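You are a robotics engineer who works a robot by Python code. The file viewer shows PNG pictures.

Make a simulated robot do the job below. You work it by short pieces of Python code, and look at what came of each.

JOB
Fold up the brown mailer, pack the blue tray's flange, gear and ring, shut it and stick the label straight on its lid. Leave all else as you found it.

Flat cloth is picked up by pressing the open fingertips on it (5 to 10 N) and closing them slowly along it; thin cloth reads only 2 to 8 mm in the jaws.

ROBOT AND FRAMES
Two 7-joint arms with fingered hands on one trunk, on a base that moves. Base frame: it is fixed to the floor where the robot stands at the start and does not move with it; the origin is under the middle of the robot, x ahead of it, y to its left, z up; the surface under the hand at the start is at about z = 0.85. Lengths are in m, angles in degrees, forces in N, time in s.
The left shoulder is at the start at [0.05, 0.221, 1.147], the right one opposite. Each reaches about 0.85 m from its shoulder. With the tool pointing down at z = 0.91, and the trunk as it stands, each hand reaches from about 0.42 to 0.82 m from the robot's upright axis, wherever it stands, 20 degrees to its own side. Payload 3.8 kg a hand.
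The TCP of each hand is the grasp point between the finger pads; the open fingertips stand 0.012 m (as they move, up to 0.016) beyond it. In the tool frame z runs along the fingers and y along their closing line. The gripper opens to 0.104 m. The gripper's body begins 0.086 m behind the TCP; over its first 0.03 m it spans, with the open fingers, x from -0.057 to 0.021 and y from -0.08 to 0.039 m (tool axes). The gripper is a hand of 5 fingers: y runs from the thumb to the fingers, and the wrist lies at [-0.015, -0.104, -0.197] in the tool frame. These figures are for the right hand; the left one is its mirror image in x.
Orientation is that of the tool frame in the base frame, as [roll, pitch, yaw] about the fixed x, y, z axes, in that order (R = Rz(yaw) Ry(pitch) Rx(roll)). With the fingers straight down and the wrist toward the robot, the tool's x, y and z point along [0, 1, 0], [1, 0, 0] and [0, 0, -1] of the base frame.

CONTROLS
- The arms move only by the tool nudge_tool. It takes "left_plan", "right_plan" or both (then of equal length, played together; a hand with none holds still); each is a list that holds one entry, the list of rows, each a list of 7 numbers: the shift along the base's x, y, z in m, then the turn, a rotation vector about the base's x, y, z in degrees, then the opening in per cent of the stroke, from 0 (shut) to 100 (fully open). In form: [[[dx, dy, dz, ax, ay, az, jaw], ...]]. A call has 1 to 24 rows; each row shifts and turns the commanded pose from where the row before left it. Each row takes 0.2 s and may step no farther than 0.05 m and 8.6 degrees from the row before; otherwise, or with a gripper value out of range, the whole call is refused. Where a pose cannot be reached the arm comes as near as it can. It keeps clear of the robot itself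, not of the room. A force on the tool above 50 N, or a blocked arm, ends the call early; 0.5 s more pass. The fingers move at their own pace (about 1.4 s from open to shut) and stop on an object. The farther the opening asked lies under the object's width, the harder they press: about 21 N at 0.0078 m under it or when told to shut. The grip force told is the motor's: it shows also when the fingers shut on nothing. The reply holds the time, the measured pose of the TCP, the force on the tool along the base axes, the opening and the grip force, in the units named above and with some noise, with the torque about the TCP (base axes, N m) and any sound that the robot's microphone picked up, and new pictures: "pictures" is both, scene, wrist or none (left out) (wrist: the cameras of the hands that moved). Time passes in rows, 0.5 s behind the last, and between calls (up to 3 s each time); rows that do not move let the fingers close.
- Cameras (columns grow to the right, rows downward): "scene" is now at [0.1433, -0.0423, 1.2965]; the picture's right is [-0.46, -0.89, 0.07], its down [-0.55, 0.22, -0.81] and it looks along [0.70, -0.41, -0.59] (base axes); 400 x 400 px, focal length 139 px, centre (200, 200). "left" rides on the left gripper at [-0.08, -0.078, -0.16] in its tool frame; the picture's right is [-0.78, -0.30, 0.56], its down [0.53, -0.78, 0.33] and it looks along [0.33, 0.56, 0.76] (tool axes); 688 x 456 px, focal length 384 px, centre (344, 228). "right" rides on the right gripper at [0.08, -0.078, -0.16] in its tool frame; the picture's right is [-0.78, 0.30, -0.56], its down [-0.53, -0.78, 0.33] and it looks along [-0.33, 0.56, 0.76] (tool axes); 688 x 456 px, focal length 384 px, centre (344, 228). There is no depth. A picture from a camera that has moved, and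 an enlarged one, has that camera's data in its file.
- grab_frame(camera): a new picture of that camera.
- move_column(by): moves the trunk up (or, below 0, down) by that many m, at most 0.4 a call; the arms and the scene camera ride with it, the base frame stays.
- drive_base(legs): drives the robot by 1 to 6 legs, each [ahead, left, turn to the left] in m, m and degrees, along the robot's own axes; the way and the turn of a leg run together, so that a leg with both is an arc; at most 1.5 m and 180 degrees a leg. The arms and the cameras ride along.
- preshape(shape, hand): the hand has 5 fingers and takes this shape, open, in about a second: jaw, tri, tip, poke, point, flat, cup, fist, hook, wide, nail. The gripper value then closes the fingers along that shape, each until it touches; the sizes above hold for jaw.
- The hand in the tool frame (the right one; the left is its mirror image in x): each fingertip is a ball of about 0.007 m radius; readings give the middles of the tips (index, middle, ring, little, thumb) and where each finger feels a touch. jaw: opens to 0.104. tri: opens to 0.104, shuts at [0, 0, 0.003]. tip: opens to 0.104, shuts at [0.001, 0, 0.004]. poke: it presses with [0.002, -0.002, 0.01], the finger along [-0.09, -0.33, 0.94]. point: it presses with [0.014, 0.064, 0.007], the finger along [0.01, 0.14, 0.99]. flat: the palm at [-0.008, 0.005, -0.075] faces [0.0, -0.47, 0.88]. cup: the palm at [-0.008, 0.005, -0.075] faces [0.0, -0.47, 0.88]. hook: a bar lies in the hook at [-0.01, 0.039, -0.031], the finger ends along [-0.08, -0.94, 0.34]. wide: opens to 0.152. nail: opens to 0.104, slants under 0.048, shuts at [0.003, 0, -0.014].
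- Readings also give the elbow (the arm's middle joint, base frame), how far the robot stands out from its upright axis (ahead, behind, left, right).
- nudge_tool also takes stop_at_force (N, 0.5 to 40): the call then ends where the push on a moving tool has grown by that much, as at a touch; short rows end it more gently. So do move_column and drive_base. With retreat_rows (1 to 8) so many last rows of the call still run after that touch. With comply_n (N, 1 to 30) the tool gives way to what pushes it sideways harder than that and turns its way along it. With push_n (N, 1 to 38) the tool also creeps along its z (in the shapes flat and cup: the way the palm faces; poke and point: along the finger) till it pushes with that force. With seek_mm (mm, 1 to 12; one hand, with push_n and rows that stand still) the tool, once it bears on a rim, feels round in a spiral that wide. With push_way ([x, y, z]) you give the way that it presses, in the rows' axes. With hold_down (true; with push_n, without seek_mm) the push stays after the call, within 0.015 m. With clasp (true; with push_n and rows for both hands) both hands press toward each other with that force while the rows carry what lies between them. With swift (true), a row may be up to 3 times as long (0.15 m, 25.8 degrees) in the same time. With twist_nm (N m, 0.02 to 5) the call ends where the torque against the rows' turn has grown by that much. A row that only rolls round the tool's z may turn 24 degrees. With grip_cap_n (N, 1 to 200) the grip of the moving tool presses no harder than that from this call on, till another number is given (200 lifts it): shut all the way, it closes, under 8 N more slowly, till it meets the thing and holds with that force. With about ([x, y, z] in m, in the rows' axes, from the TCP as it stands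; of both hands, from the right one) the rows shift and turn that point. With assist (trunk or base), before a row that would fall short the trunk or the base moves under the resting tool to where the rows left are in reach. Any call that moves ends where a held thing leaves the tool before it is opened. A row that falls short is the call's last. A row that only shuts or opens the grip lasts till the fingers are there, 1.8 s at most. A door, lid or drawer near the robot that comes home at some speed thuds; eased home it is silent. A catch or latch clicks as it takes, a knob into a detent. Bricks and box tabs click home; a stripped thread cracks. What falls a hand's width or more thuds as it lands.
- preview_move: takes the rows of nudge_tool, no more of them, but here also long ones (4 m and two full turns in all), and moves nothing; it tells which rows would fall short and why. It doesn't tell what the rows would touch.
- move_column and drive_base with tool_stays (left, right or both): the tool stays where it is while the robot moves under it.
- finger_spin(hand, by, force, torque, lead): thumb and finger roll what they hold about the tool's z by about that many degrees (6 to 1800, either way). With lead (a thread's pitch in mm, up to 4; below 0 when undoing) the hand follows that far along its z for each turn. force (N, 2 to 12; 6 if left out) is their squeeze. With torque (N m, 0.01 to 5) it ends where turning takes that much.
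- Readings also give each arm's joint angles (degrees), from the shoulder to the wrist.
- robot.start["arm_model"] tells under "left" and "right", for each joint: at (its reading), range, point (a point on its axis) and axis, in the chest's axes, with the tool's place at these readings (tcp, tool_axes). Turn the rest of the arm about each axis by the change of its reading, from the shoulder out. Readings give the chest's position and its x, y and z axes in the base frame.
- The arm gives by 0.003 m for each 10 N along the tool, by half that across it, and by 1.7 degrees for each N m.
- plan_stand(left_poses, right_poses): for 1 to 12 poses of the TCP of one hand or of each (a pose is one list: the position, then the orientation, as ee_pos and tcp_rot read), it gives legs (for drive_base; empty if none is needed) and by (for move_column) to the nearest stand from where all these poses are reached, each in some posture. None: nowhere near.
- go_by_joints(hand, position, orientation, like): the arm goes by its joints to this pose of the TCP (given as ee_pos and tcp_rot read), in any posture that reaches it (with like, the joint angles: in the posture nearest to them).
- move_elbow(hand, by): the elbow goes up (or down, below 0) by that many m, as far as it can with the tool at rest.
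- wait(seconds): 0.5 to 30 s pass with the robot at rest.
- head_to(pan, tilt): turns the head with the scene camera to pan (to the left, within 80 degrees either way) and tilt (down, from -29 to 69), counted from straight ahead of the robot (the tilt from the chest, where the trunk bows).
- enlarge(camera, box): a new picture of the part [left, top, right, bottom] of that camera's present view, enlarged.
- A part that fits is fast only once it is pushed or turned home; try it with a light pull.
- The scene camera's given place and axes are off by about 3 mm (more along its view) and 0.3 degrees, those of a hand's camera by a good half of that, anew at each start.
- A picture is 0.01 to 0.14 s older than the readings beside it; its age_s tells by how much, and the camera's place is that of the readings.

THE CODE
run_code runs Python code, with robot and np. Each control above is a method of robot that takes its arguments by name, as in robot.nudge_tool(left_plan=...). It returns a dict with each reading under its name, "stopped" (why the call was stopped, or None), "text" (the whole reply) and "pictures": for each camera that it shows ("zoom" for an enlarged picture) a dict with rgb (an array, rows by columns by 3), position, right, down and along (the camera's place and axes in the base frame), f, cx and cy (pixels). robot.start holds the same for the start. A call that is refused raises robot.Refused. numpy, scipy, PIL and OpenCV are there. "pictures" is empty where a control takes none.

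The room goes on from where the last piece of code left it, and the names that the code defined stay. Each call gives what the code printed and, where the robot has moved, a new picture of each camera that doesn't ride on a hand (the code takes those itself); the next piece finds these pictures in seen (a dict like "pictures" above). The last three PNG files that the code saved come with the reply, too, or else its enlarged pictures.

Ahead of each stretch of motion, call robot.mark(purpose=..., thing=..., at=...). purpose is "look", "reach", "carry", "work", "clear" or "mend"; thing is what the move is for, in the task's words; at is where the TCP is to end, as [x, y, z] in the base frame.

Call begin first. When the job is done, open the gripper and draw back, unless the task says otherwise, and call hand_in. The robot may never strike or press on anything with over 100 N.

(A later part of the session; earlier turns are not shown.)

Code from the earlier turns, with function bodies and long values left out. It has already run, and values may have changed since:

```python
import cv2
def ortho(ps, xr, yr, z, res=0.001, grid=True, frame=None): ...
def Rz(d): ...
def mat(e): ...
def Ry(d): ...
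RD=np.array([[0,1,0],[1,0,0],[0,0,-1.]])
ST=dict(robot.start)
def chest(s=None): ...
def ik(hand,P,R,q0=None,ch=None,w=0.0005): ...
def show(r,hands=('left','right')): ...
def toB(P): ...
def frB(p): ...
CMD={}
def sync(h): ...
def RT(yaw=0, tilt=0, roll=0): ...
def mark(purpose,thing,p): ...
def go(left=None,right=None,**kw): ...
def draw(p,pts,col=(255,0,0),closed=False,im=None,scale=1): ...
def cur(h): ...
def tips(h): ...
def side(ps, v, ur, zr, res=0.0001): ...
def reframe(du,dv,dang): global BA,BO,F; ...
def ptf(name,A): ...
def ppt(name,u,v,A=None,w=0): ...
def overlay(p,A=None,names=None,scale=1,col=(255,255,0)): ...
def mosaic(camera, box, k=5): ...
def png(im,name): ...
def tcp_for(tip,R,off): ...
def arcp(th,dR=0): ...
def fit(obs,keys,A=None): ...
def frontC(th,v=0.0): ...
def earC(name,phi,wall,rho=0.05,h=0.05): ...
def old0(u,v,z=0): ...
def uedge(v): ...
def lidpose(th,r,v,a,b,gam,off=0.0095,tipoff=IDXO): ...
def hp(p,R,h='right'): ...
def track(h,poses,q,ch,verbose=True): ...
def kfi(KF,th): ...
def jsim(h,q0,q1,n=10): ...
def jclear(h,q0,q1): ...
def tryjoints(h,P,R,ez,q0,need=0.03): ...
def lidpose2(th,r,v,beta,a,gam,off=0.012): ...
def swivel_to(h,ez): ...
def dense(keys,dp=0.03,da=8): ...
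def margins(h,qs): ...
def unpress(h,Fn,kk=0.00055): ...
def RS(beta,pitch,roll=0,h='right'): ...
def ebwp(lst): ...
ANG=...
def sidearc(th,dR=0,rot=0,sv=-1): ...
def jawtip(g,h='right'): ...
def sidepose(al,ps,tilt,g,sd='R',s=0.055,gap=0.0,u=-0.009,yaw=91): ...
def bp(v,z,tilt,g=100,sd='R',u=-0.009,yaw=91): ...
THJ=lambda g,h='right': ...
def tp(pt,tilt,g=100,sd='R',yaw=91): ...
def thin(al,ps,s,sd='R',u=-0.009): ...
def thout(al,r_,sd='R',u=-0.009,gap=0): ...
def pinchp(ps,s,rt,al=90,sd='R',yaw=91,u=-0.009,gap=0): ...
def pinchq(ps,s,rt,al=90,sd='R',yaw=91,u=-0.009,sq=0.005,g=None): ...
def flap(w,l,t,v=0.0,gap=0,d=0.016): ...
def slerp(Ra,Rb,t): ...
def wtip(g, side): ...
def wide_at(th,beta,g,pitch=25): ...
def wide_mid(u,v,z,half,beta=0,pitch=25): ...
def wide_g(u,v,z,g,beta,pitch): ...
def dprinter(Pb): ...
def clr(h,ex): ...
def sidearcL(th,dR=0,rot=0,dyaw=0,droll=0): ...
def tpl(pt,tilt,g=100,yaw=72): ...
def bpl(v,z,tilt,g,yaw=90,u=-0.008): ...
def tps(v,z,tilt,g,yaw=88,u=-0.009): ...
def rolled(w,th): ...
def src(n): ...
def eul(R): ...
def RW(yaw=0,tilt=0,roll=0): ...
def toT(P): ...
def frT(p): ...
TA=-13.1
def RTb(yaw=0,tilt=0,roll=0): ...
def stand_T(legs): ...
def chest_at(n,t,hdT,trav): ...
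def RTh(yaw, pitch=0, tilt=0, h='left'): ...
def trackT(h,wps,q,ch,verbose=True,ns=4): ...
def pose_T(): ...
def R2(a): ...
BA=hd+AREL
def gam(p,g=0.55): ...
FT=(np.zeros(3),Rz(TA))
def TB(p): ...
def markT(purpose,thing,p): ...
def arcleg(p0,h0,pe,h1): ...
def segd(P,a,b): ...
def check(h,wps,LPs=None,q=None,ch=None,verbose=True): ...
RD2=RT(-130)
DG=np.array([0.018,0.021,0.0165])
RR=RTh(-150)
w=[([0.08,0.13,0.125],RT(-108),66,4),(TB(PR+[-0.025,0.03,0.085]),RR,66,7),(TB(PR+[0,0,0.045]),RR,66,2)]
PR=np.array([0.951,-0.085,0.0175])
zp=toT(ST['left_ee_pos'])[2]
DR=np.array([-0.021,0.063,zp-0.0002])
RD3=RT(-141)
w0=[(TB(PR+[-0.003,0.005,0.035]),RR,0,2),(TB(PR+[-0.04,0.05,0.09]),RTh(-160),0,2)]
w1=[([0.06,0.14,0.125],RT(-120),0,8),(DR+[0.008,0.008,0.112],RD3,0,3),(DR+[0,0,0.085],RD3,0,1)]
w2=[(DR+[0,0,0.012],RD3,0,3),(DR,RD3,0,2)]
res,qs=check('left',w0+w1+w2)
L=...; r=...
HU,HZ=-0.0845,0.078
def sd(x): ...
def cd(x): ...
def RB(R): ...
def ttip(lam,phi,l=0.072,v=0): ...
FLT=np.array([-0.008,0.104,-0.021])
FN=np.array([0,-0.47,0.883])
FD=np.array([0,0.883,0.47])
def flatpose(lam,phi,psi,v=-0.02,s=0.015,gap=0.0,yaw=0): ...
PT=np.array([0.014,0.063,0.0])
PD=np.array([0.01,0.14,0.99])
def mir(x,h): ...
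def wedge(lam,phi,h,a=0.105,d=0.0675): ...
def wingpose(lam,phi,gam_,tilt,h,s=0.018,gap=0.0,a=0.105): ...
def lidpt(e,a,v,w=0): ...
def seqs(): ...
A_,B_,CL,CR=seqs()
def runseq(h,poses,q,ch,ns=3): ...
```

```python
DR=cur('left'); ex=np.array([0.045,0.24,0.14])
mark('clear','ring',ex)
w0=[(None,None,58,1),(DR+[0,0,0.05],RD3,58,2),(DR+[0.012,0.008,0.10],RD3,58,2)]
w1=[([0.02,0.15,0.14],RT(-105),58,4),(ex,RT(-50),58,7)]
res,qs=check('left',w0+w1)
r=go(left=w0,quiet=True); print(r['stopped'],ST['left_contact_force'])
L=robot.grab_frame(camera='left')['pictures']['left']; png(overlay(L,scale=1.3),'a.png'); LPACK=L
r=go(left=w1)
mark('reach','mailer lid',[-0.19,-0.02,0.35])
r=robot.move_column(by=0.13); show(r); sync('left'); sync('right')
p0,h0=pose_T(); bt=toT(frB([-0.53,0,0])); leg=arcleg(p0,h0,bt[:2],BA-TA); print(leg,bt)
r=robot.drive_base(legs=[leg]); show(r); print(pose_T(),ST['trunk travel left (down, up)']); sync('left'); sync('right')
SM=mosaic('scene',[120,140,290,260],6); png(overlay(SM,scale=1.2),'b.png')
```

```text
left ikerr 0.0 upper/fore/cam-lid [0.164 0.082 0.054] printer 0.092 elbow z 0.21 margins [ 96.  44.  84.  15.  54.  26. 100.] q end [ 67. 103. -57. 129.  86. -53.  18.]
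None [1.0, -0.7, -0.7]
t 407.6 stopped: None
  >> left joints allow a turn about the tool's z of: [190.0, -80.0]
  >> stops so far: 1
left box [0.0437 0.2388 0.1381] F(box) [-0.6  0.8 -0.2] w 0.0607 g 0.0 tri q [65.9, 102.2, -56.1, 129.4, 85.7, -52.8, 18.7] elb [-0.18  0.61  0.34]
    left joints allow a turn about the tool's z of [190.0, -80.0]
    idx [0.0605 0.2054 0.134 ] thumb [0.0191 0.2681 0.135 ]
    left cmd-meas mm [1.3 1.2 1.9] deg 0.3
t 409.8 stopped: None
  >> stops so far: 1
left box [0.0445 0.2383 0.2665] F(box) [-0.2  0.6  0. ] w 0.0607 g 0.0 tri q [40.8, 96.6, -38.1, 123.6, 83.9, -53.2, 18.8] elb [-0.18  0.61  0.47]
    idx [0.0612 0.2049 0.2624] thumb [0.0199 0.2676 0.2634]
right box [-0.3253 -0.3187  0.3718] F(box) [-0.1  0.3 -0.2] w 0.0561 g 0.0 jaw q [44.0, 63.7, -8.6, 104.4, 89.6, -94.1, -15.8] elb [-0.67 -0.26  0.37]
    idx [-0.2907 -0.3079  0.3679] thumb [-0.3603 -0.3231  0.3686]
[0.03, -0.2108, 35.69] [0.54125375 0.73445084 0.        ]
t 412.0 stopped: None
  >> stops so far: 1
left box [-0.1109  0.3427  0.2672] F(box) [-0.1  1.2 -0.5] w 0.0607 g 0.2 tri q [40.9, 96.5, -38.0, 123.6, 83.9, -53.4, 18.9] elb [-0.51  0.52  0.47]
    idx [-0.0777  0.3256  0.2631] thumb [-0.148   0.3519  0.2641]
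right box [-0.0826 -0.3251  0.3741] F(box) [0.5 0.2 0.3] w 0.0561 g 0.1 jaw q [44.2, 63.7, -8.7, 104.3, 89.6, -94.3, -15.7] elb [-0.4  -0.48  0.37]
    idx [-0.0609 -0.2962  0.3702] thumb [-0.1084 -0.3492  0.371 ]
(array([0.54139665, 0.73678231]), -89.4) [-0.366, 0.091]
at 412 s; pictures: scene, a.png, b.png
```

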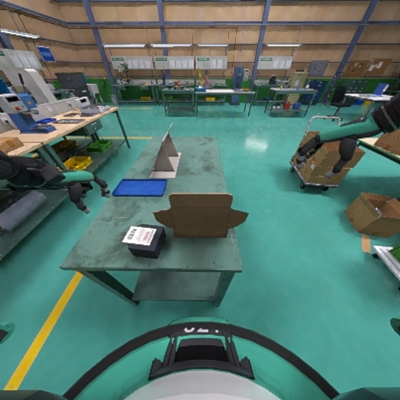

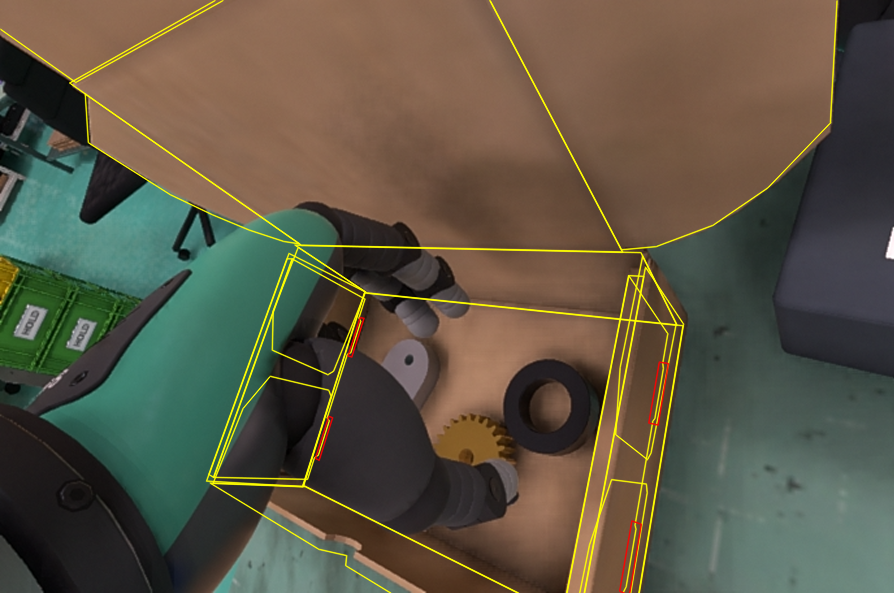

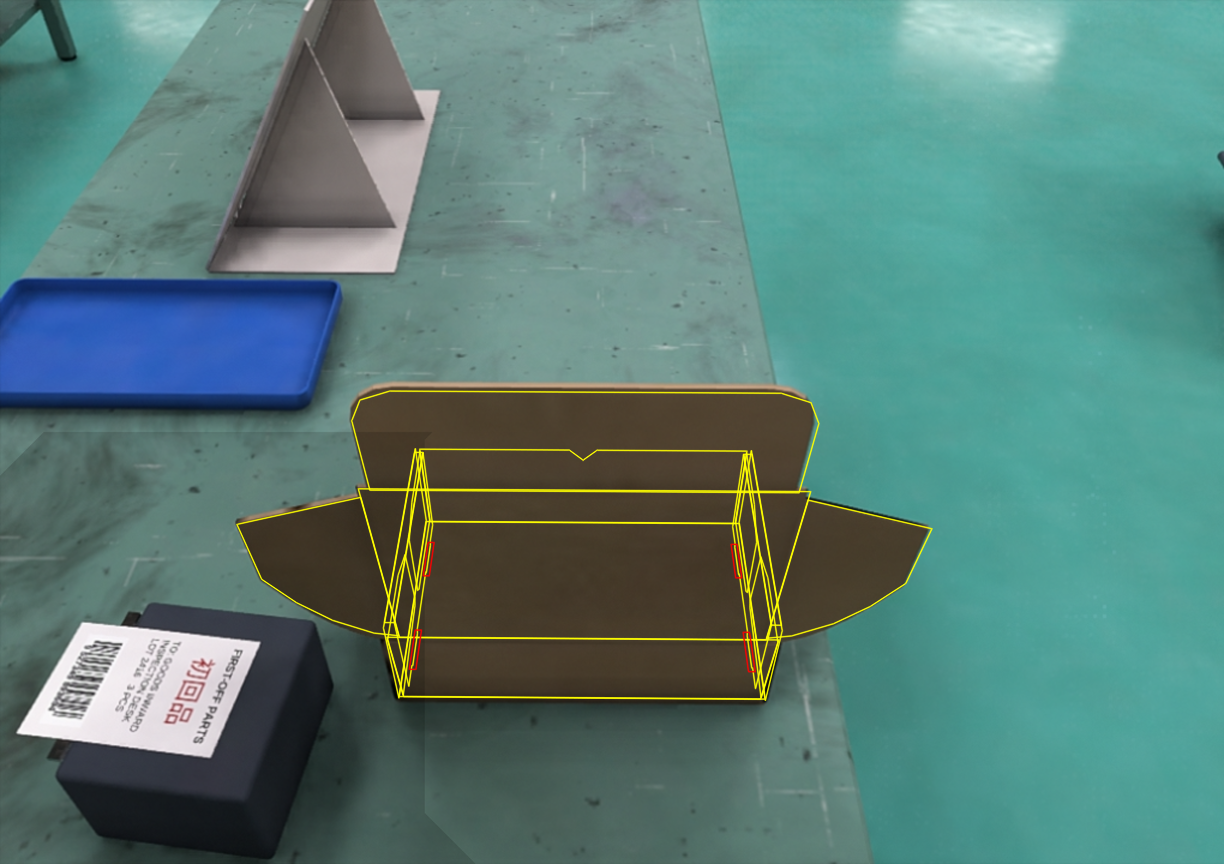

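```python
r=robot.preshape(shape='flat',hand='right'); show(r,['right']); print(ST['right_fingertips']); CMD['right'][2]=100
r=robot.preshape(shape='point',hand='left'); show(r,['left']); print(ST['left_fingertips']); CMD['left'][2]=100
L=robot.grab_frame(camera='left')['pictures']['left']; Rr=robot.grab_frame(camera='right')['pictures']['right']
png(np.vstack([overlay(L),overlay(Rr)]),'a.png')
HL=mosaic('scene',[20,150,120,230],5); HRr=mosaic('scene',[275,105,375,185],5); png(np.hstack([gam(HL,0.7),gam(HRr,0.7)]),'b.png')
```

```text
t 412.9 stopped: None
  >> stops so far: 1
right box [-0.0834 -0.3272  0.3729] F(box) [ 1.  -0.2 -1.4] w 0.096 g 0.1 flat q [44.2, 63.7, -8.7, 104.3, 89.6, -94.3, -15.7] elb [-0.4  -0.48  0.37]
    idx [-0.0222 -0.2541  0.3962] thumb [-0.0736 -0.2571  0.4205]
[[0.012, 0.0947, -0.0231], [-0.0104, 0.0991, -0.0133], [-0.0326, 0.094, -0.0213], [-0.0539, 0.0707, -0.0313], [0.045, 0.0551, -0.0472]]
t 414.5 stopped: None
  >> stops so far: 1
left box [-0.1097  0.3404  0.2676] F(box) [0.5 1.  0. ] w 0.0 g 0.1 point q [40.9, 96.5, -38.0, 123.6, 83.9, -53.4, 18.9] elb [-0.51  0.52  0.47]
    idx [-0.051   0.3114  0.2681] thumb [-0.0835  0.3142  0.2943]
[[-0.0139, 0.0639, -0.0008], [0.0097, -0.0084, -0.0519], [0.0252, -0.0098, -0.0586], [0.0364, -0.0107, -0.0636], [-0.0191, 0.0316, -0.0269]]
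at 415 s; pictures: scene, a.png, b.png
```

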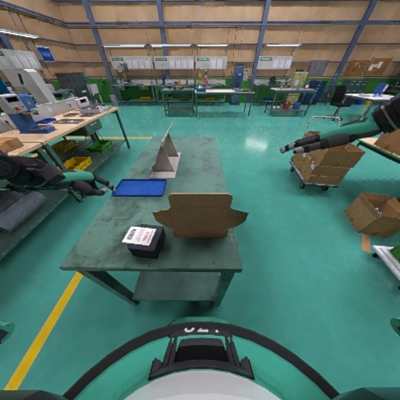

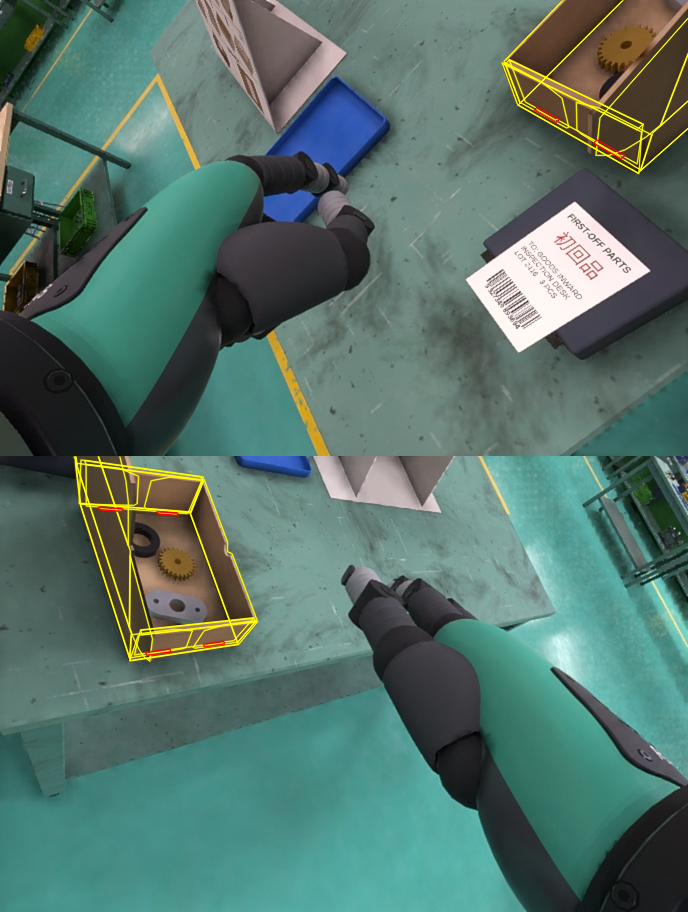

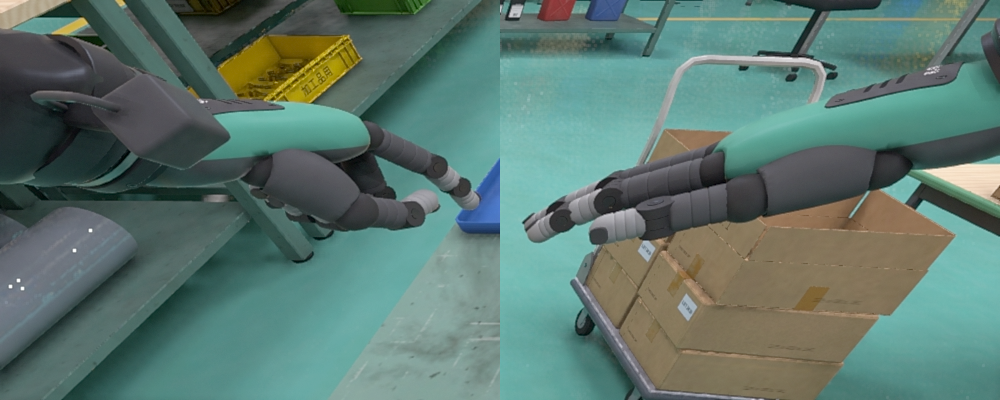

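```python
def flatpose(lam,phi,psi,v=0.0,D=0.060,gap=0.0,yaw=0,l=0.074):
    R=RT(yaw,psi-118); c=np.array([-0.01,0,0])+D*FD+(-0.056+gap)*FN
    return tcp_for(ttip(lam,phi,l,v=v),R,c),R
p,R=flatpose(-6,0,97,gap=0.02)
pl,Rl=wingpose(-6,0,-18,-32,'left',gap=0.02); pl=pl+[-0.03,0,0.01]
print(p,pl)
wr=[(np.array([-0.15,-0.16,0.345]),slerp(CMD['right'][1],R,0.6),100,5),(p,R,100,5)]
wl=[(np.array([-0.18,0.26,0.21]),slerp(CMD['left'][1],Rl,0.65),100,6),(pl,Rl,100,4)]
for h,w in(('left',wl),('right',wr)): check(h,w)
r=go(left=wl,right=wr,preview=True)
if 'every row is in reach' in r['text']:
    mark('reach','mailer tuck flap',p)
    r=go(left=wl,right=wr); print(ST['right_fingertips']); print(tips('right').round(4))
    L=robot.grab_frame(camera='left')['pictures']['left']; Rr=robot.grab_frame(camera='right')['pictures']['right']
    png(overlay(L,scale=1.4),'a.png'); png(overlay(Rr,scale=1.4),'b.png')
```

```text
[-0.17178129  0.01        0.27137878] [-0.17888633  0.20458971  0.14428123]
left ikerr 0.0593 upper/fore/cam-lid [0.378 0.167 0.162] printer 0.192 elbow z 0.301 margins [92. 42. 70.  2. 89. 20. 75.] q end [ 26.  62. -77. 142. -34. -95.  97.]
right ikerr 0.0181 upper/fore/cam-lid [0.202 0.17  0.185] printer 0.364 elbow z 0.311 margins [93. 48. 61.  2. 78.  2. 77.] q end [  77.   25.  -86.  138.   21. -113.   95.]
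10 rows; preview: left hand would fall short: row 4, 5, 6, 7, 8, 9, 10 (row 4: joint 4 at its end (1 is at the shoulder); short by 0.018 m and 4.0 degrees; the last pose is in reach with the trunk moved by 0.05 m; with assist the robot looks for a place from which the rows are in reach)
right hand would fall short: row 5, 6, 7, 8, 9, 10 (row 5: joint 4 at its end (1 is at the shoulder); short by 0.017 m and 3.0 degrees; another posture of the arm reaches the last pose; with assist the robot looks for a place from which the rows are in reach)
left fingertips at the last pose, as now bent (base frame): [[0.805, 0.151, 1.029], [0.82, 0.241, 1.035], [0.835, 0.248, 1.04], [0.847, 0.251, 1.043], [0.796, 0.191, 1.035]]
right fingertips at the last pose, as now bent (base frame): [[0.617, 0.16, 1.178], [0.592, 0.154, 1.176], [0.572, 0.168, 1.178], [0.557, 0.199, 1.177], [0.655, 0.197, 1.184]]
at 415 s; pictures: scene
```

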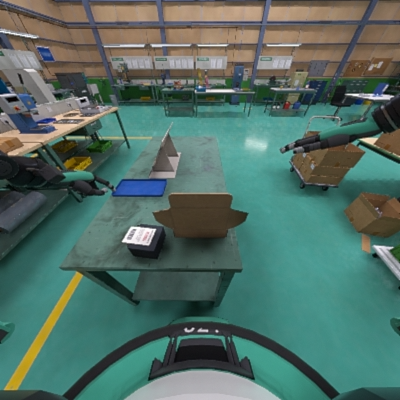

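```python
def flatpose(lam,phi,psi,v=0.0,D=0.060,gap=0.0,yaw=0,l=0.074):
    R=Rz(BA)@Ry(psi-90)@Rz(yaw)@Ry(-28)@RD; c=np.array([-0.01,0,0])+D*FD+(-0.056+gap)*FN
    return tcp_for(ttip(lam,phi,l,v=v),R,c),R
n_,t_=pose_T()[0]; hd_=pose_T()[1]
print(chest()[0],chest_at(n_,t_,hd_,0.14)[0],np.degrees(np.arcsin(-chest()[1][2,0])))
for dz in(0,0.07):
    ch=chest_at(n_,t_,hd_,0.14+dz); print('dz',dz)
    for yaw,v in((0,0.0),(0,0.04),(20,0.04),(30,0.05)):
        p0_=(cur('right')+[0,0,dz],CMD['right'][1]); e=flatpose(-6,0,92,v,gap=0.02,yaw=yaw)
        ps=[p0_,(np.array([-0.09,-0.14,0.33]),slerp(p0_[1],e[1],0.6)),e]+[flatpose(l,p,s_,v,yaw=yaw) for l,p,s_ in((-6,0,92),(0,30,96),(0,60,104),(0,90,117),(0,130,141))]
        qs,er,el=runseq('right',ps,np.array(ST['right_joint angles']),ch); print('  A',yaw,v,'err',er.max().round(4),'min',qs.min(0).round(0),'max',qs.max(0).round(0),'elbz',el[:,2].min().round(2))
    for g0,t0 in((-18,-32),(-10,-28),(0,-25)):
        p0_=(cur('left')+[0,0,dz],CMD['left'][1]); e=wingpose(-6,0,g0,t0,'left',gap=0.015)
        ps=[p0_,e]+[wingpose(l,p,g,t,'left') for l,p,g,t in((-6,0,g0,t0),(-1,30,g0*0.5,t0),(0,60,6,t0),(0,98,26,t0),(25,98,28,-22),(46,98,28,-14))]
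        qs,er,el=runseq('left',ps,np.array(ST['left_joint angles']),ch); print('  B',g0,t0,'err',er.max().round(4),'min',qs.min(0).round(0),'max',qs.max(0).round(0),'elbz',el[:,2].min().round(2))
```

```text
[0.6981 0.6158 1.296 ] [0.70316465 0.63366341 1.29512   ] 1.335112484444593
dz 0
  A 0 0.0 err 0.0 min [  38.    8.  -69.   96.  -16. -113.  -17.] max [ 48.  60. -12. 141.  87. -83.  65.] elbz 0.23
  A 0 0.04 err 0.0 min [  38.    0.  -73.   91.  -17. -113.  -17.] max [ 48.  60. -12. 139.  87. -83.  67.] elbz 0.24
  A 20 0.04 err 0.0 min [  28.   12.  -58.   98.   -6. -100.  -17.] max [ 48.  60. -12. 142.  87. -79.  50.] elbz 0.22
  A 30 0.05 err 0.0 min [ 23.  15. -49.  98.   5. -95. -17.] max [ 48.  60. -12. 141.  87. -71.  39.] elbz 0.21
  B -18 -32 err 0.0005 min [ 19.  53. -91.  97. -29. -89.  18.] max [ 63.  93. -38. 142.  82. -24.  92.] elbz 0.27
  B -10 -28 err 0.0001 min [ 19.  52. -83.  97. -20. -78.  18.] max [ 57.  94. -38. 141.  82. -25.  91.] elbz 0.3
  B 0 -25 err 0.0001 min [ 20.  52. -78.  97. -12. -63.  18.] max [ 53.  95. -38. 139.  82. -26.  89.] elbz 0.32
dz 0.07
  A 0 0.0 err 0.0 min [  15.    2.  -62.   87.  -29. -104.  -19.] max [ 48.  57. -15. 134.  84. -77.  61.] elbz 0.26
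  A 0 0.04 err 0.0 min [  19.   -4.  -66.   81.  -31. -103.  -19.] max [ 48.  57. -15. 133.  84. -77.  62.] elbz 0.26
  A 20 0.04 err 0.0 min [  7.   7. -51.  89. -14. -95. -19.] max [ 48.  57. -15. 134.  84. -67.  42.] elbz 0.25
  A 30 0.05 err 0.0 min [  5.  11. -44.  87.  -1. -95. -19.] max [ 48.  57. -15. 133.  84. -59.  30.] elbz 0.25
  B -18 -32 err 0.0001 min [  10.   42. -106.   79.  -36.  -80.   17.] max [ 62.  86. -41. 132.  79. -14.  96.] elbz 0.32
  B -10 -28 err 0.0001 min [  9.  43. -99.  79. -29. -69.  17.] max [ 58.  87. -41. 132.  79. -15.  93.] elbz 0.34
  B 0 -25 err 0.0 min [  7.  43. -92.  79. -22. -60.  17.] max [ 53.  87. -41. 130.  79. -16.  88.] elbz 0.35
at 415 s; pictures: none, as the robot has not moved
```

```python
VA,YA=0.025,12
p,R=flatpose(-6,0,94,VA,gap=0.018,yaw=YA)
mark('reach','mailer tuck flap',p)
r=robot.drive_base(legs=[[-0.045,0,0]]); show(r); sync('left'); sync('right'); print(pose_T())
pl,Rl=wingpose(-6,0,-12,-30,'left',gap=0.015); pl=pl+[-0.012,0,0.005]
wr=[(np.array([-0.125,-0.15,0.33]),slerp(CMD['right'][1],R,0.6),100,5),(p,R,100,5)]
wl=[(np.array([-0.16,0.25,0.19]),slerp(CMD['left'][1],Rl,0.65),100,6),(pl,Rl,100,4)]
for h,w in(('left',wl),('right',wr)): check(h,w)
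r=go(left=wl,right=wr,preview=True)
if 'every row is in reach' in r['text']:
    r=go(left=wl,right=wr); print(ST['right_fingertips']); print(tips('right').round(4))
    L=robot.grab_frame(camera='left')['pictures']['left']; Rr=robot.grab_frame(camera='right')['pictures']['right']
    png(overlay(L,scale=1.4),'a.png'); png(overlay(Rr,scale=1.4),'b.png')
```

```text
t 416.1 stopped: None
  >> stops so far: 1
left box [-0.1602  0.3415  0.2688] F(box) [0.1 0.3 0. ] w 0.0 g 0.1 point q [40.9, 96.5, -38.0, 123.6, 83.9, -53.4, 18.9] elb [-0.56  0.51  0.47]
    idx [-0.1024  0.3133  0.2685] thumb [-0.134   0.318   0.2955]
right box [-0.1316 -0.3275  0.3728] F(box) [ 0.4 -0.6 -0.5] w 0.096 g 0.1 flat q [44.2, 63.7, -8.6, 104.4, 89.6, -94.2, -15.7] elb [-0.44 -0.48  0.37]
    idx [-0.0697 -0.2527  0.3983] thumb [-0.1165 -0.2595  0.4202]
(array([0.54077416, 0.7818131 ]), -89.30000000000001)
left ikerr 0.0 upper/fore/cam-lid [0.422 0.201 0.149] printer 0.195 elbow z 0.304 margins [89. 50. 86.  3. 89. 37. 83.] q end [ 23.  63. -61. 136. -21. -78.  89.]
right ikerr 0.0 upper/fore/cam-lid [0.243 0.195 0.193] printer 0.363 elbow z 0.235 margins [103.  46.  89.   5.  78.  20. 117.] q end [ 39.  23. -58. 135.  -2. -95.  55.]
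10 rows; preview: every row is in reach
left fingertips at the last pose, as now bent (base frame): [[0.795, 0.128, 1.022], [0.819, 0.217, 1.037], [0.835, 0.222, 1.04], [0.847, 0.223, 1.043], [0.792, 0.169, 1.029]]
right fingertips at the last pose, as now bent (base frame): [[0.645, 0.158, 1.178], [0.623, 0.147, 1.176], [0.601, 0.156, 1.177], [0.58, 0.183, 1.175], [0.675, 0.202, 1.182]]
t 419.2 stopped: None
  >> left joints allow a turn about the tool's z of: [60.0, -100.0]
  >> right joints allow a turn about the tool's z of: [50.0, -260.0]
  >> stops so far: 1
left box [-0.1556  0.2054  0.1392] F(box) [ 0.1 -0.2  0.4] w 0.0 g 0.0 point q [21.5, 62.6, -59.9, 136.1, -21.0, -77.6, 88.9] elb [-0.5   0.47  0.3 ]
    left joints allow a turn about the tool's z of [60.0, -100.0]
    idx [-0.0993  0.2035  0.17  ] thumb [-0.1387  0.1921  0.1778]
right box [-0.1677  0.0212  0.2649] F(box) [-0.3 -0.1  0. ] w 0.096 g 0.0 flat q [40.8, 24.0, -59.1, 134.7, -1.6, -94.7, 56.1] elb [-0.37 -0.32  0.24]
    right joints allow a turn about the tool's z of [50.0, -260.0]
    idx [-0.0941  0.0487  0.3275] thumb [-0.1442  0.0667  0.3313]
    left cmd-meas mm [-2.4 -0.5  2. ] deg 0.4
    right cmd-meas mm [-3.4  1.1  1.2] deg 0.1
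[[0.0124, 0.0964, -0.0253], [-0.0102, 0.1064, -0.0184], [-0.0319, 0.098, -0.0237], [-0.0538, 0.0726, -0.0329], [0.0404, 0.0565, -0.0469]]
[[-0.0941  0.0487  0.3275]
 [-0.0778  0.029   0.325 ]
 [-0.0829  0.0058  0.3262]
 [-0.1048 -0.0212  0.3239]
 [-0.1442  0.0667  0.3313]]
at 419 s; pictures: scene, a.png, b.png
```

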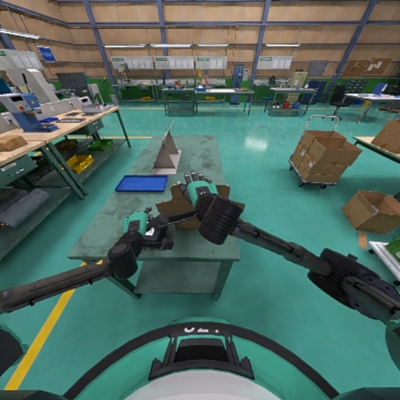

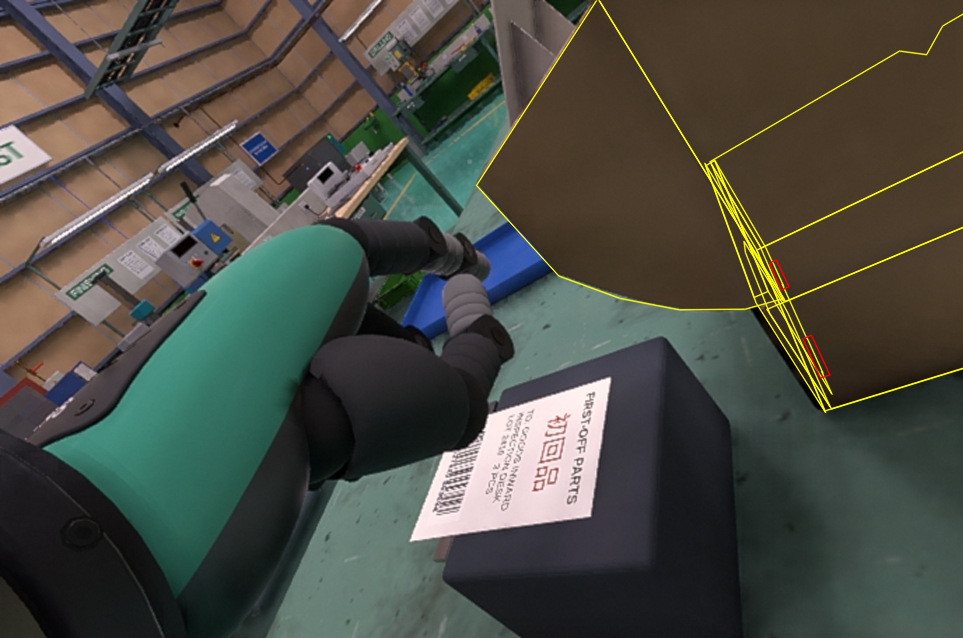

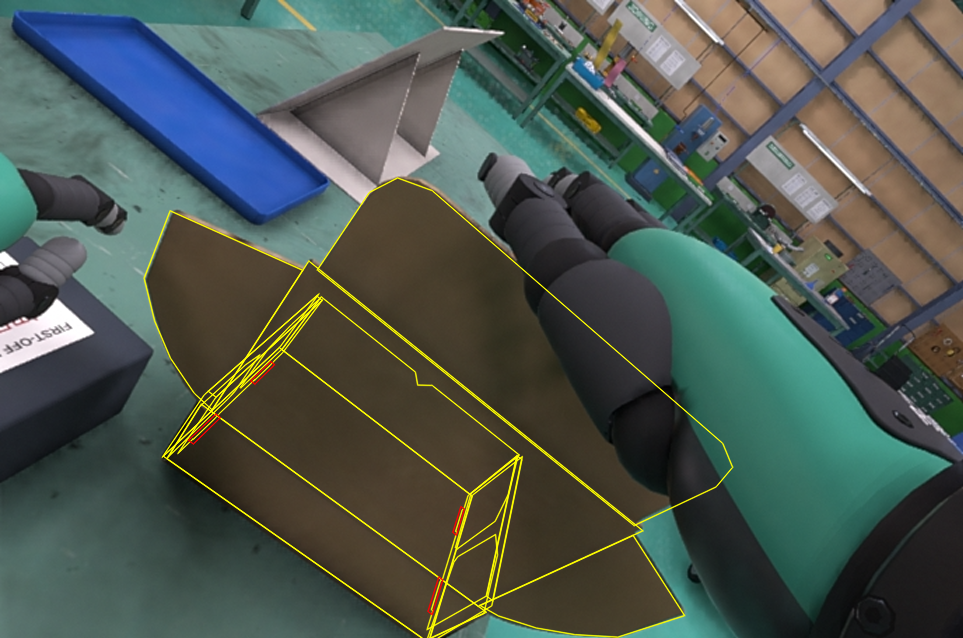

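```python
p0,R=flatpose(-6,0,94,VA,gap=0.018,yaw=YA)
w=[(p0+[-0.010,0,-0.0165],R,100,2),(p0+[0.012,0,-0.0205],R,100,2)]
for l,f,s_ in((0,20,95),(0,38,97)):
    p,R2_=flatpose(l,f,s_,VA,gap=-0.003,yaw=YA); w.append((p,R2_,100,2))
print([x[0].round(4) for x in w]); check('right',w)
mark('work','mailer tuck flap',flatpose(0,130,141,VA,yaw=YA)[0])
r=go(right=w); print(tips('right').round(4))
L=robot.grab_frame(camera='left')['pictures']['left']; Rr=robot.grab_frame(camera='right')['pictures']['right']
A=dict(ANG); A.update(lid=5.5,tuck=38)
png(overlay(L,A,scale=1.4),'a.png'); png(overlay(Rr,A,scale=1.4),'b.png')
```

```text
[array([-0.1811,  0.0223,  0.2496]), array([-0.1591,  0.0223,  0.2456]), array([-0.1249,  0.0223,  0.2431]), array([-0.1065,  0.0223,  0.2342])]
right ikerr 0.0 upper/fore/cam-lid [0.236 0.128 0.123] printer 0.323 elbow z 0.234 margins [105.  47.  85.   8. 159.  20. 114.] q end [ 42.  24. -56. 122.   4. -84.  55.]
t 421.3 stopped: None
  >> right joints allow a turn about the tool's z of: [60.0, -240.0]
  >> stops so far: 1
right box [-0.1056  0.0235  0.2353] F(box) [-0.3 -1.   3.9] w 0.096 g 0.1 flat q [42.2, 23.9, -56.1, 121.9, 4.0, -83.8, 54.5] elb [-0.36 -0.31  0.24]
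    right_touch [None, None, None, None, [0.0354, 0.0421, -0.0501]]
    right joints allow a turn about the tool's z of [60.0, -240.0]
    idx [-0.0292  0.0505  0.2947] thumb [-0.0794  0.0677  0.3016]
    right cmd-meas mm [-0.9 -1.2 -1.1] deg 0.6
[[-0.0292  0.0505  0.2947]
 [-0.013   0.031   0.2912]
 [-0.018   0.0077  0.2924]
 [-0.0398 -0.0193  0.2909]
 [-0.0794  0.0677  0.3016]]
at 421 s; pictures: scene, a.png, b.png
```

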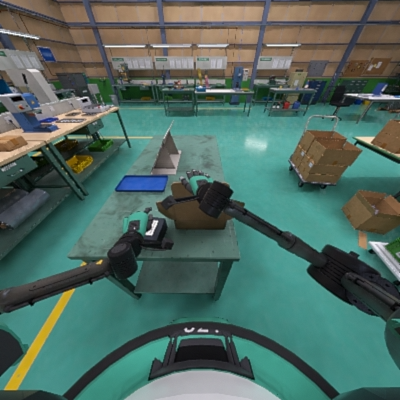

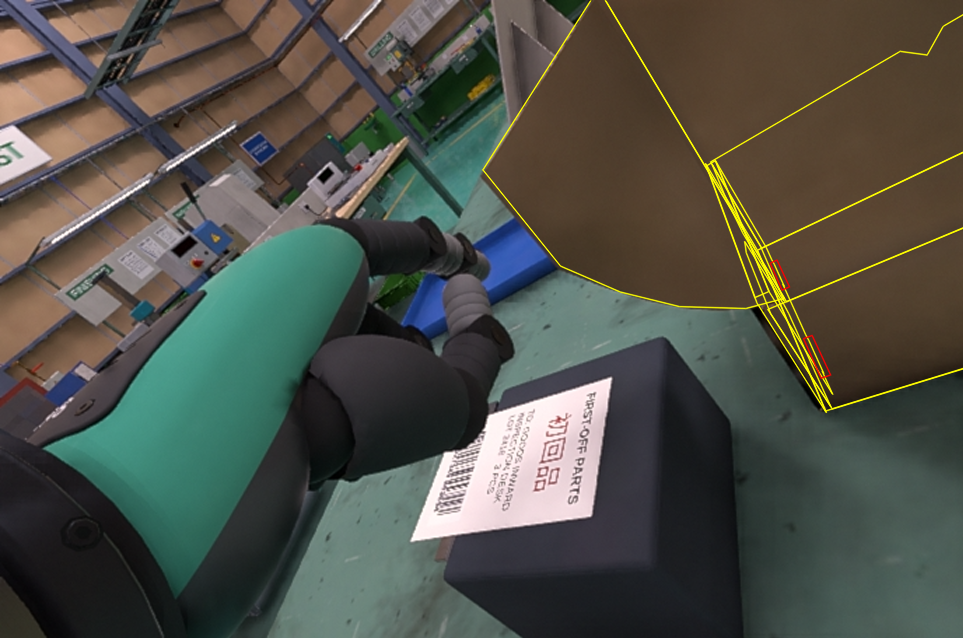

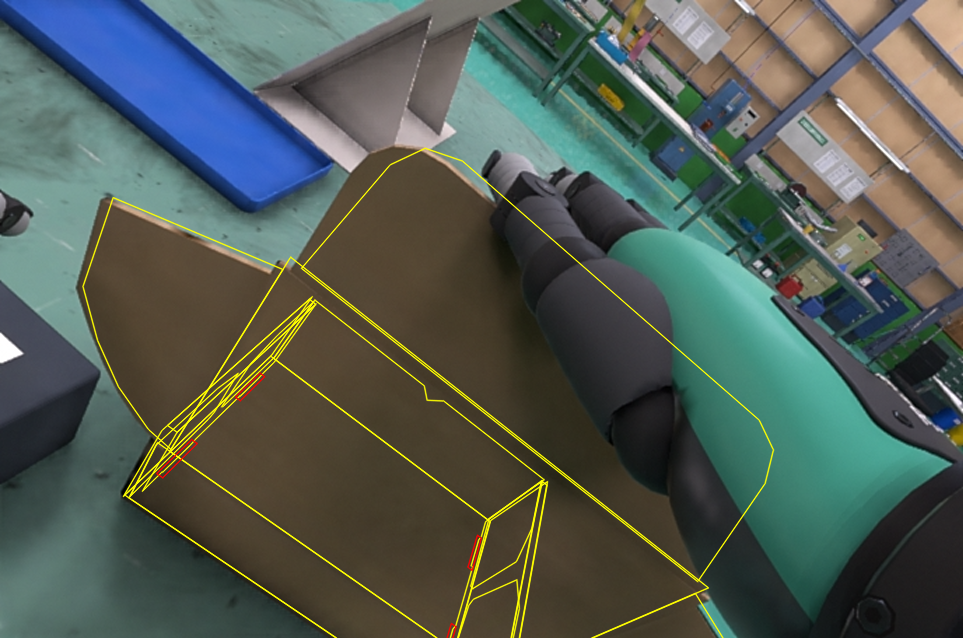

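```python
def touchB(h):
    P=np.array(ST[h+'_ee_pos']); R=mat(ST[h+'_tcp_rot'])
    return [None if t is None else toB(P+R@np.array(t)).round(4) for t in (ST.get(h+'_touch') or [])]
print(touchB('right'),ST['right_wrist_torque'],Rz(BA).T@np.array(ST['right_wrist_torque']))
k=1.4
obs=[('wingL',-0.273,0.178,Rr,104/k,201/k),('wingL',-0.22,0.178,Rr,76/k,290/k),('lid',-0.304,0.1105,Rr,281/k,262/k),('lid',-0.304,-0.1105,Rr,706/k,597/k),('tuck',-0.375,0.085,Rr,408/k,147/k),('tuck',-0.355,0.105,Rr,355/k,166/k),('wingL',-0.273,0.178,L,483/k,171/k),('wingL',-0.22,0.178,L,561/k,267/k)]
A=fit(obs,['lid','tuck'],A); print(ppt('tuck',-0.375,0,A),ppt('tuck',-0.303,0,A))
SM=mosaic('scene',[150,160,250,250],6); png(overlay(SM,A,scale=1.8),'a.png'); png(overlay(Rr,A,scale=1.4),'b.png')
```

```text
[None, None, None, None, array([-0.0923,  0.0605,  0.2985])] [-0.13, -0.17, 0.02] [ 0.19459756 -0.0890606   0.02      ]
{'lid': 2.5504, 'tuck': 46.0096} rms 11.24
[-0.04293269  0.          0.27955087] [-0.09209167  0.          0.22694483]
at 421 s; pictures: a.png, b.png
```

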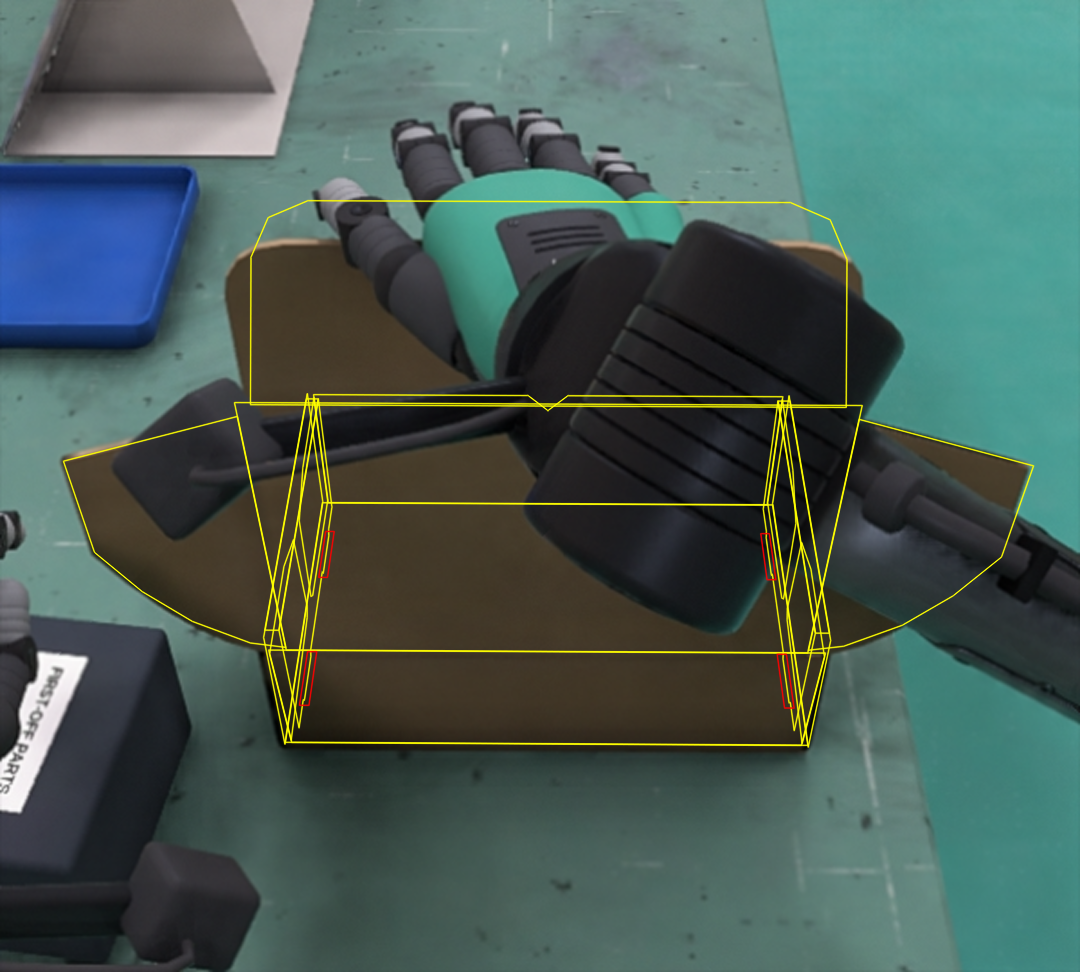

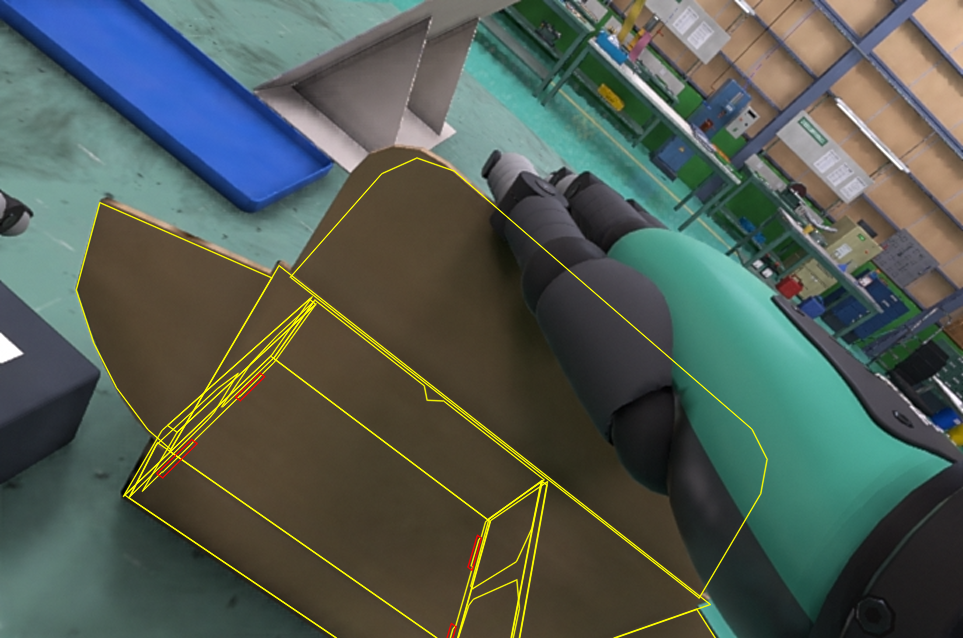

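```python
p0=cur('right'); R=CMD['right'][1]
w=[(p0+[0.022,0,-0.002],R,100,2),(p0+[0.042,0,-0.010],R,100,2)]
r=go(right=w,stop_at_force=10); print(tips('right').round(4)); print(touchB('right'))
L=robot.grab_frame(camera='left')['pictures']['left']; Rr=robot.grab_frame(camera='right')['pictures']['right']
A=dict(ANG); A.update(lid=5.5,tuck=27)
SM=mosaic('scene',[150,160,250,250],6); png(overlay(SM,A,scale=1.8),'a.png'); png(overlay(Rr,A,scale=1.4),'b.png'); png(overlay(L,A,scale=1.4),'c.png')
```

```text
t 423.9 stopped: stopped in row 4 (right hand): the force on the tool changed by as much as was asked; the commanded pose now lies on the row's line, as far along as the tool got
  >> right joints allow a turn about the tool's z of: [70.0, -220.0]
  >> stops so far: 1
  >> stopped in row 4 (right hand): the force on the tool changed by as much as was asked; the commanded pose now lies on the row's line, as far along as the tool got
right box [-0.0617  0.0255  0.2356] F(box) [-0.6 -0.1  4.4] w 0.096 g 0.1 flat q [44.0, 22.3, -54.0, 113.8, 5.7, -76.9, 52.7] elb [-0.36 -0.31  0.25]
    right_touch [None, None, None, None, [0.0356, 0.0389, -0.0482]]
    right joints allow a turn about the tool's z of [70.0, -220.0]
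    idx [0.014  0.0511 0.2964] thumb [-0.0367  0.0692  0.2999]
    right cmd-meas mm [0. 0. 0.] deg 0.0
[[ 0.014   0.0511  0.2964]
 [ 0.0303  0.0316  0.2927]
 [ 0.0252  0.0083  0.2933]
 [ 0.0041 -0.0187  0.2933]
 [-0.0367  0.0692  0.2999]]
[None, None, None, None, array([-0.0514,  0.0609,  0.2967])]
at 424 s; pictures: scene, a.png, b.png, c.png
```

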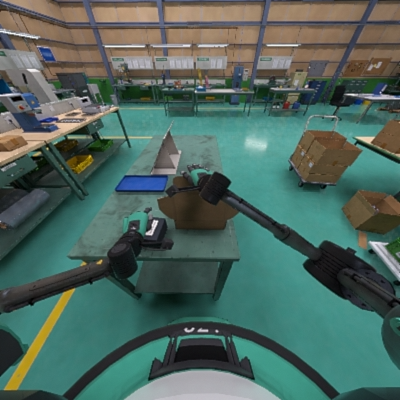

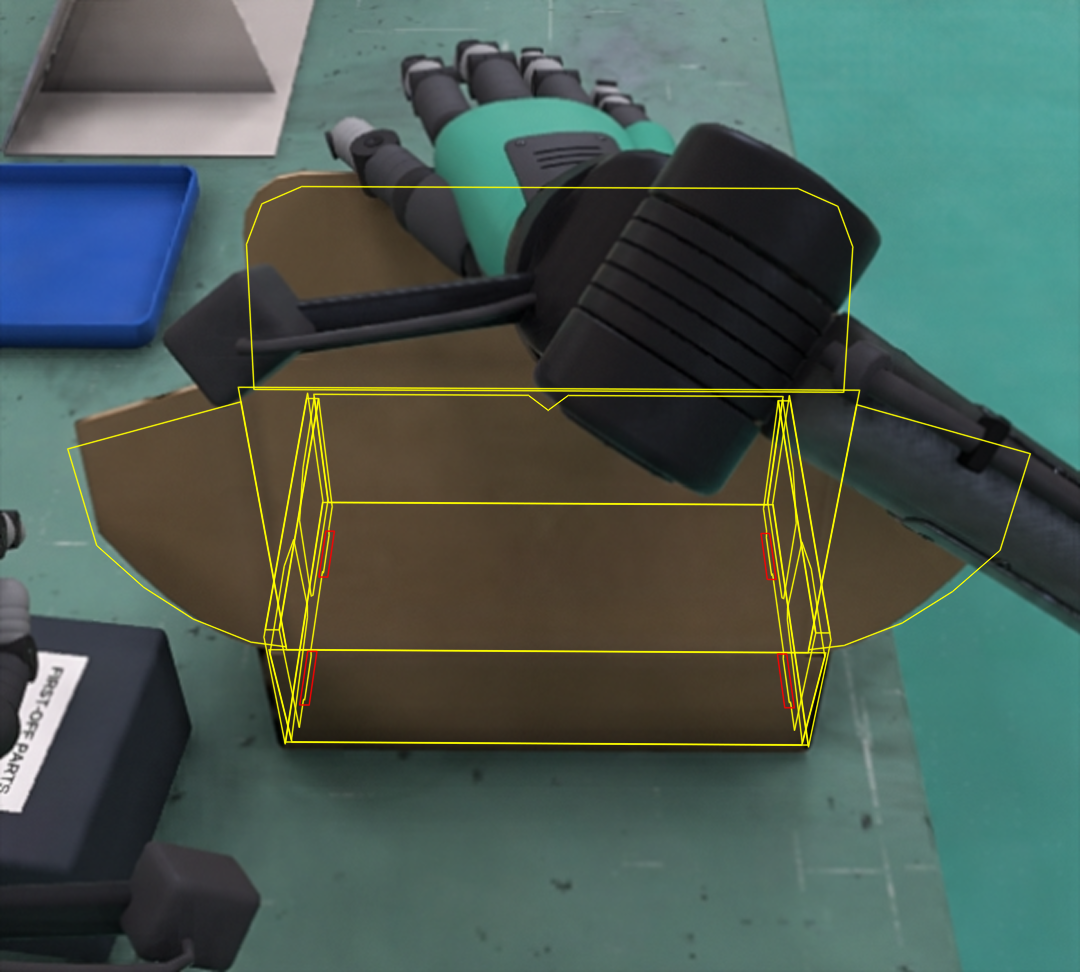

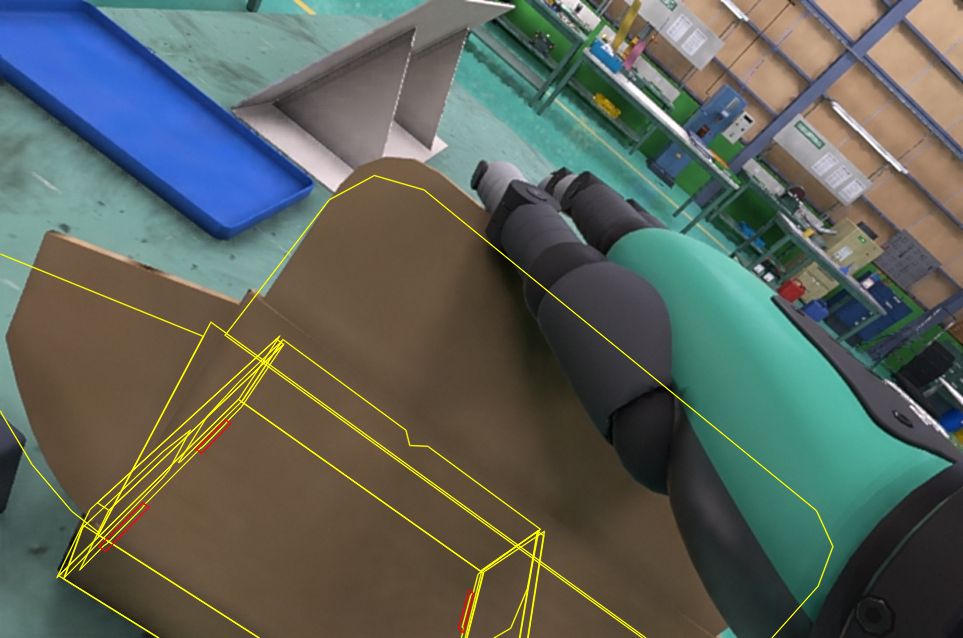

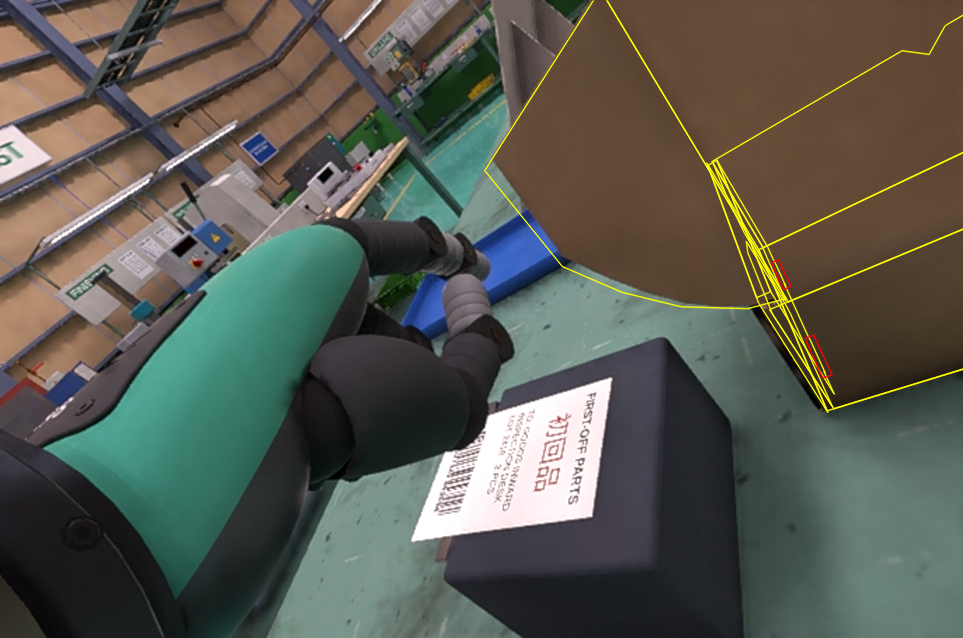

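```python
k=1.4
obs=[('wingL',-0.273,0.178,Rr,49/k,232/k),('wingL',-0.22,0.178,Rr,6/k,339/k),('lid',-0.304,0.1105,Rr,249/k,291/k),('wingL',-0.273,0.178,L,496/k,157/k),('wingL',-0.273,0.178,SM,75/1.8,424/1.8),('wingL',-0.22,0.178,SM,98/1.8,531/1.8)]
A=fit(obs,['lid'],A)
for t in(0,4,8): A['tuck']=t; print(t,ppt('tuck',-0.375,0,A).round(4))
A['tuck']=0
png(overlay(SM,A,scale=1.8),'a.png'); png(overlay(Rr,A,scale=1.4),'b.png')
print(ST['right_contact_force'],ST['right_wrist_torque'])
```

```text
{'lid': 14.4282} rms 1.72
0 [-0.0503  0.      0.2965]
4 [-0.0454  0.      0.2955]
8 [-0.0405  0.      0.2942]
[0.0, 0.6, 4.4] [-0.1, -0.11, 0.02]
at 424 s; pictures: a.png, b.png
```

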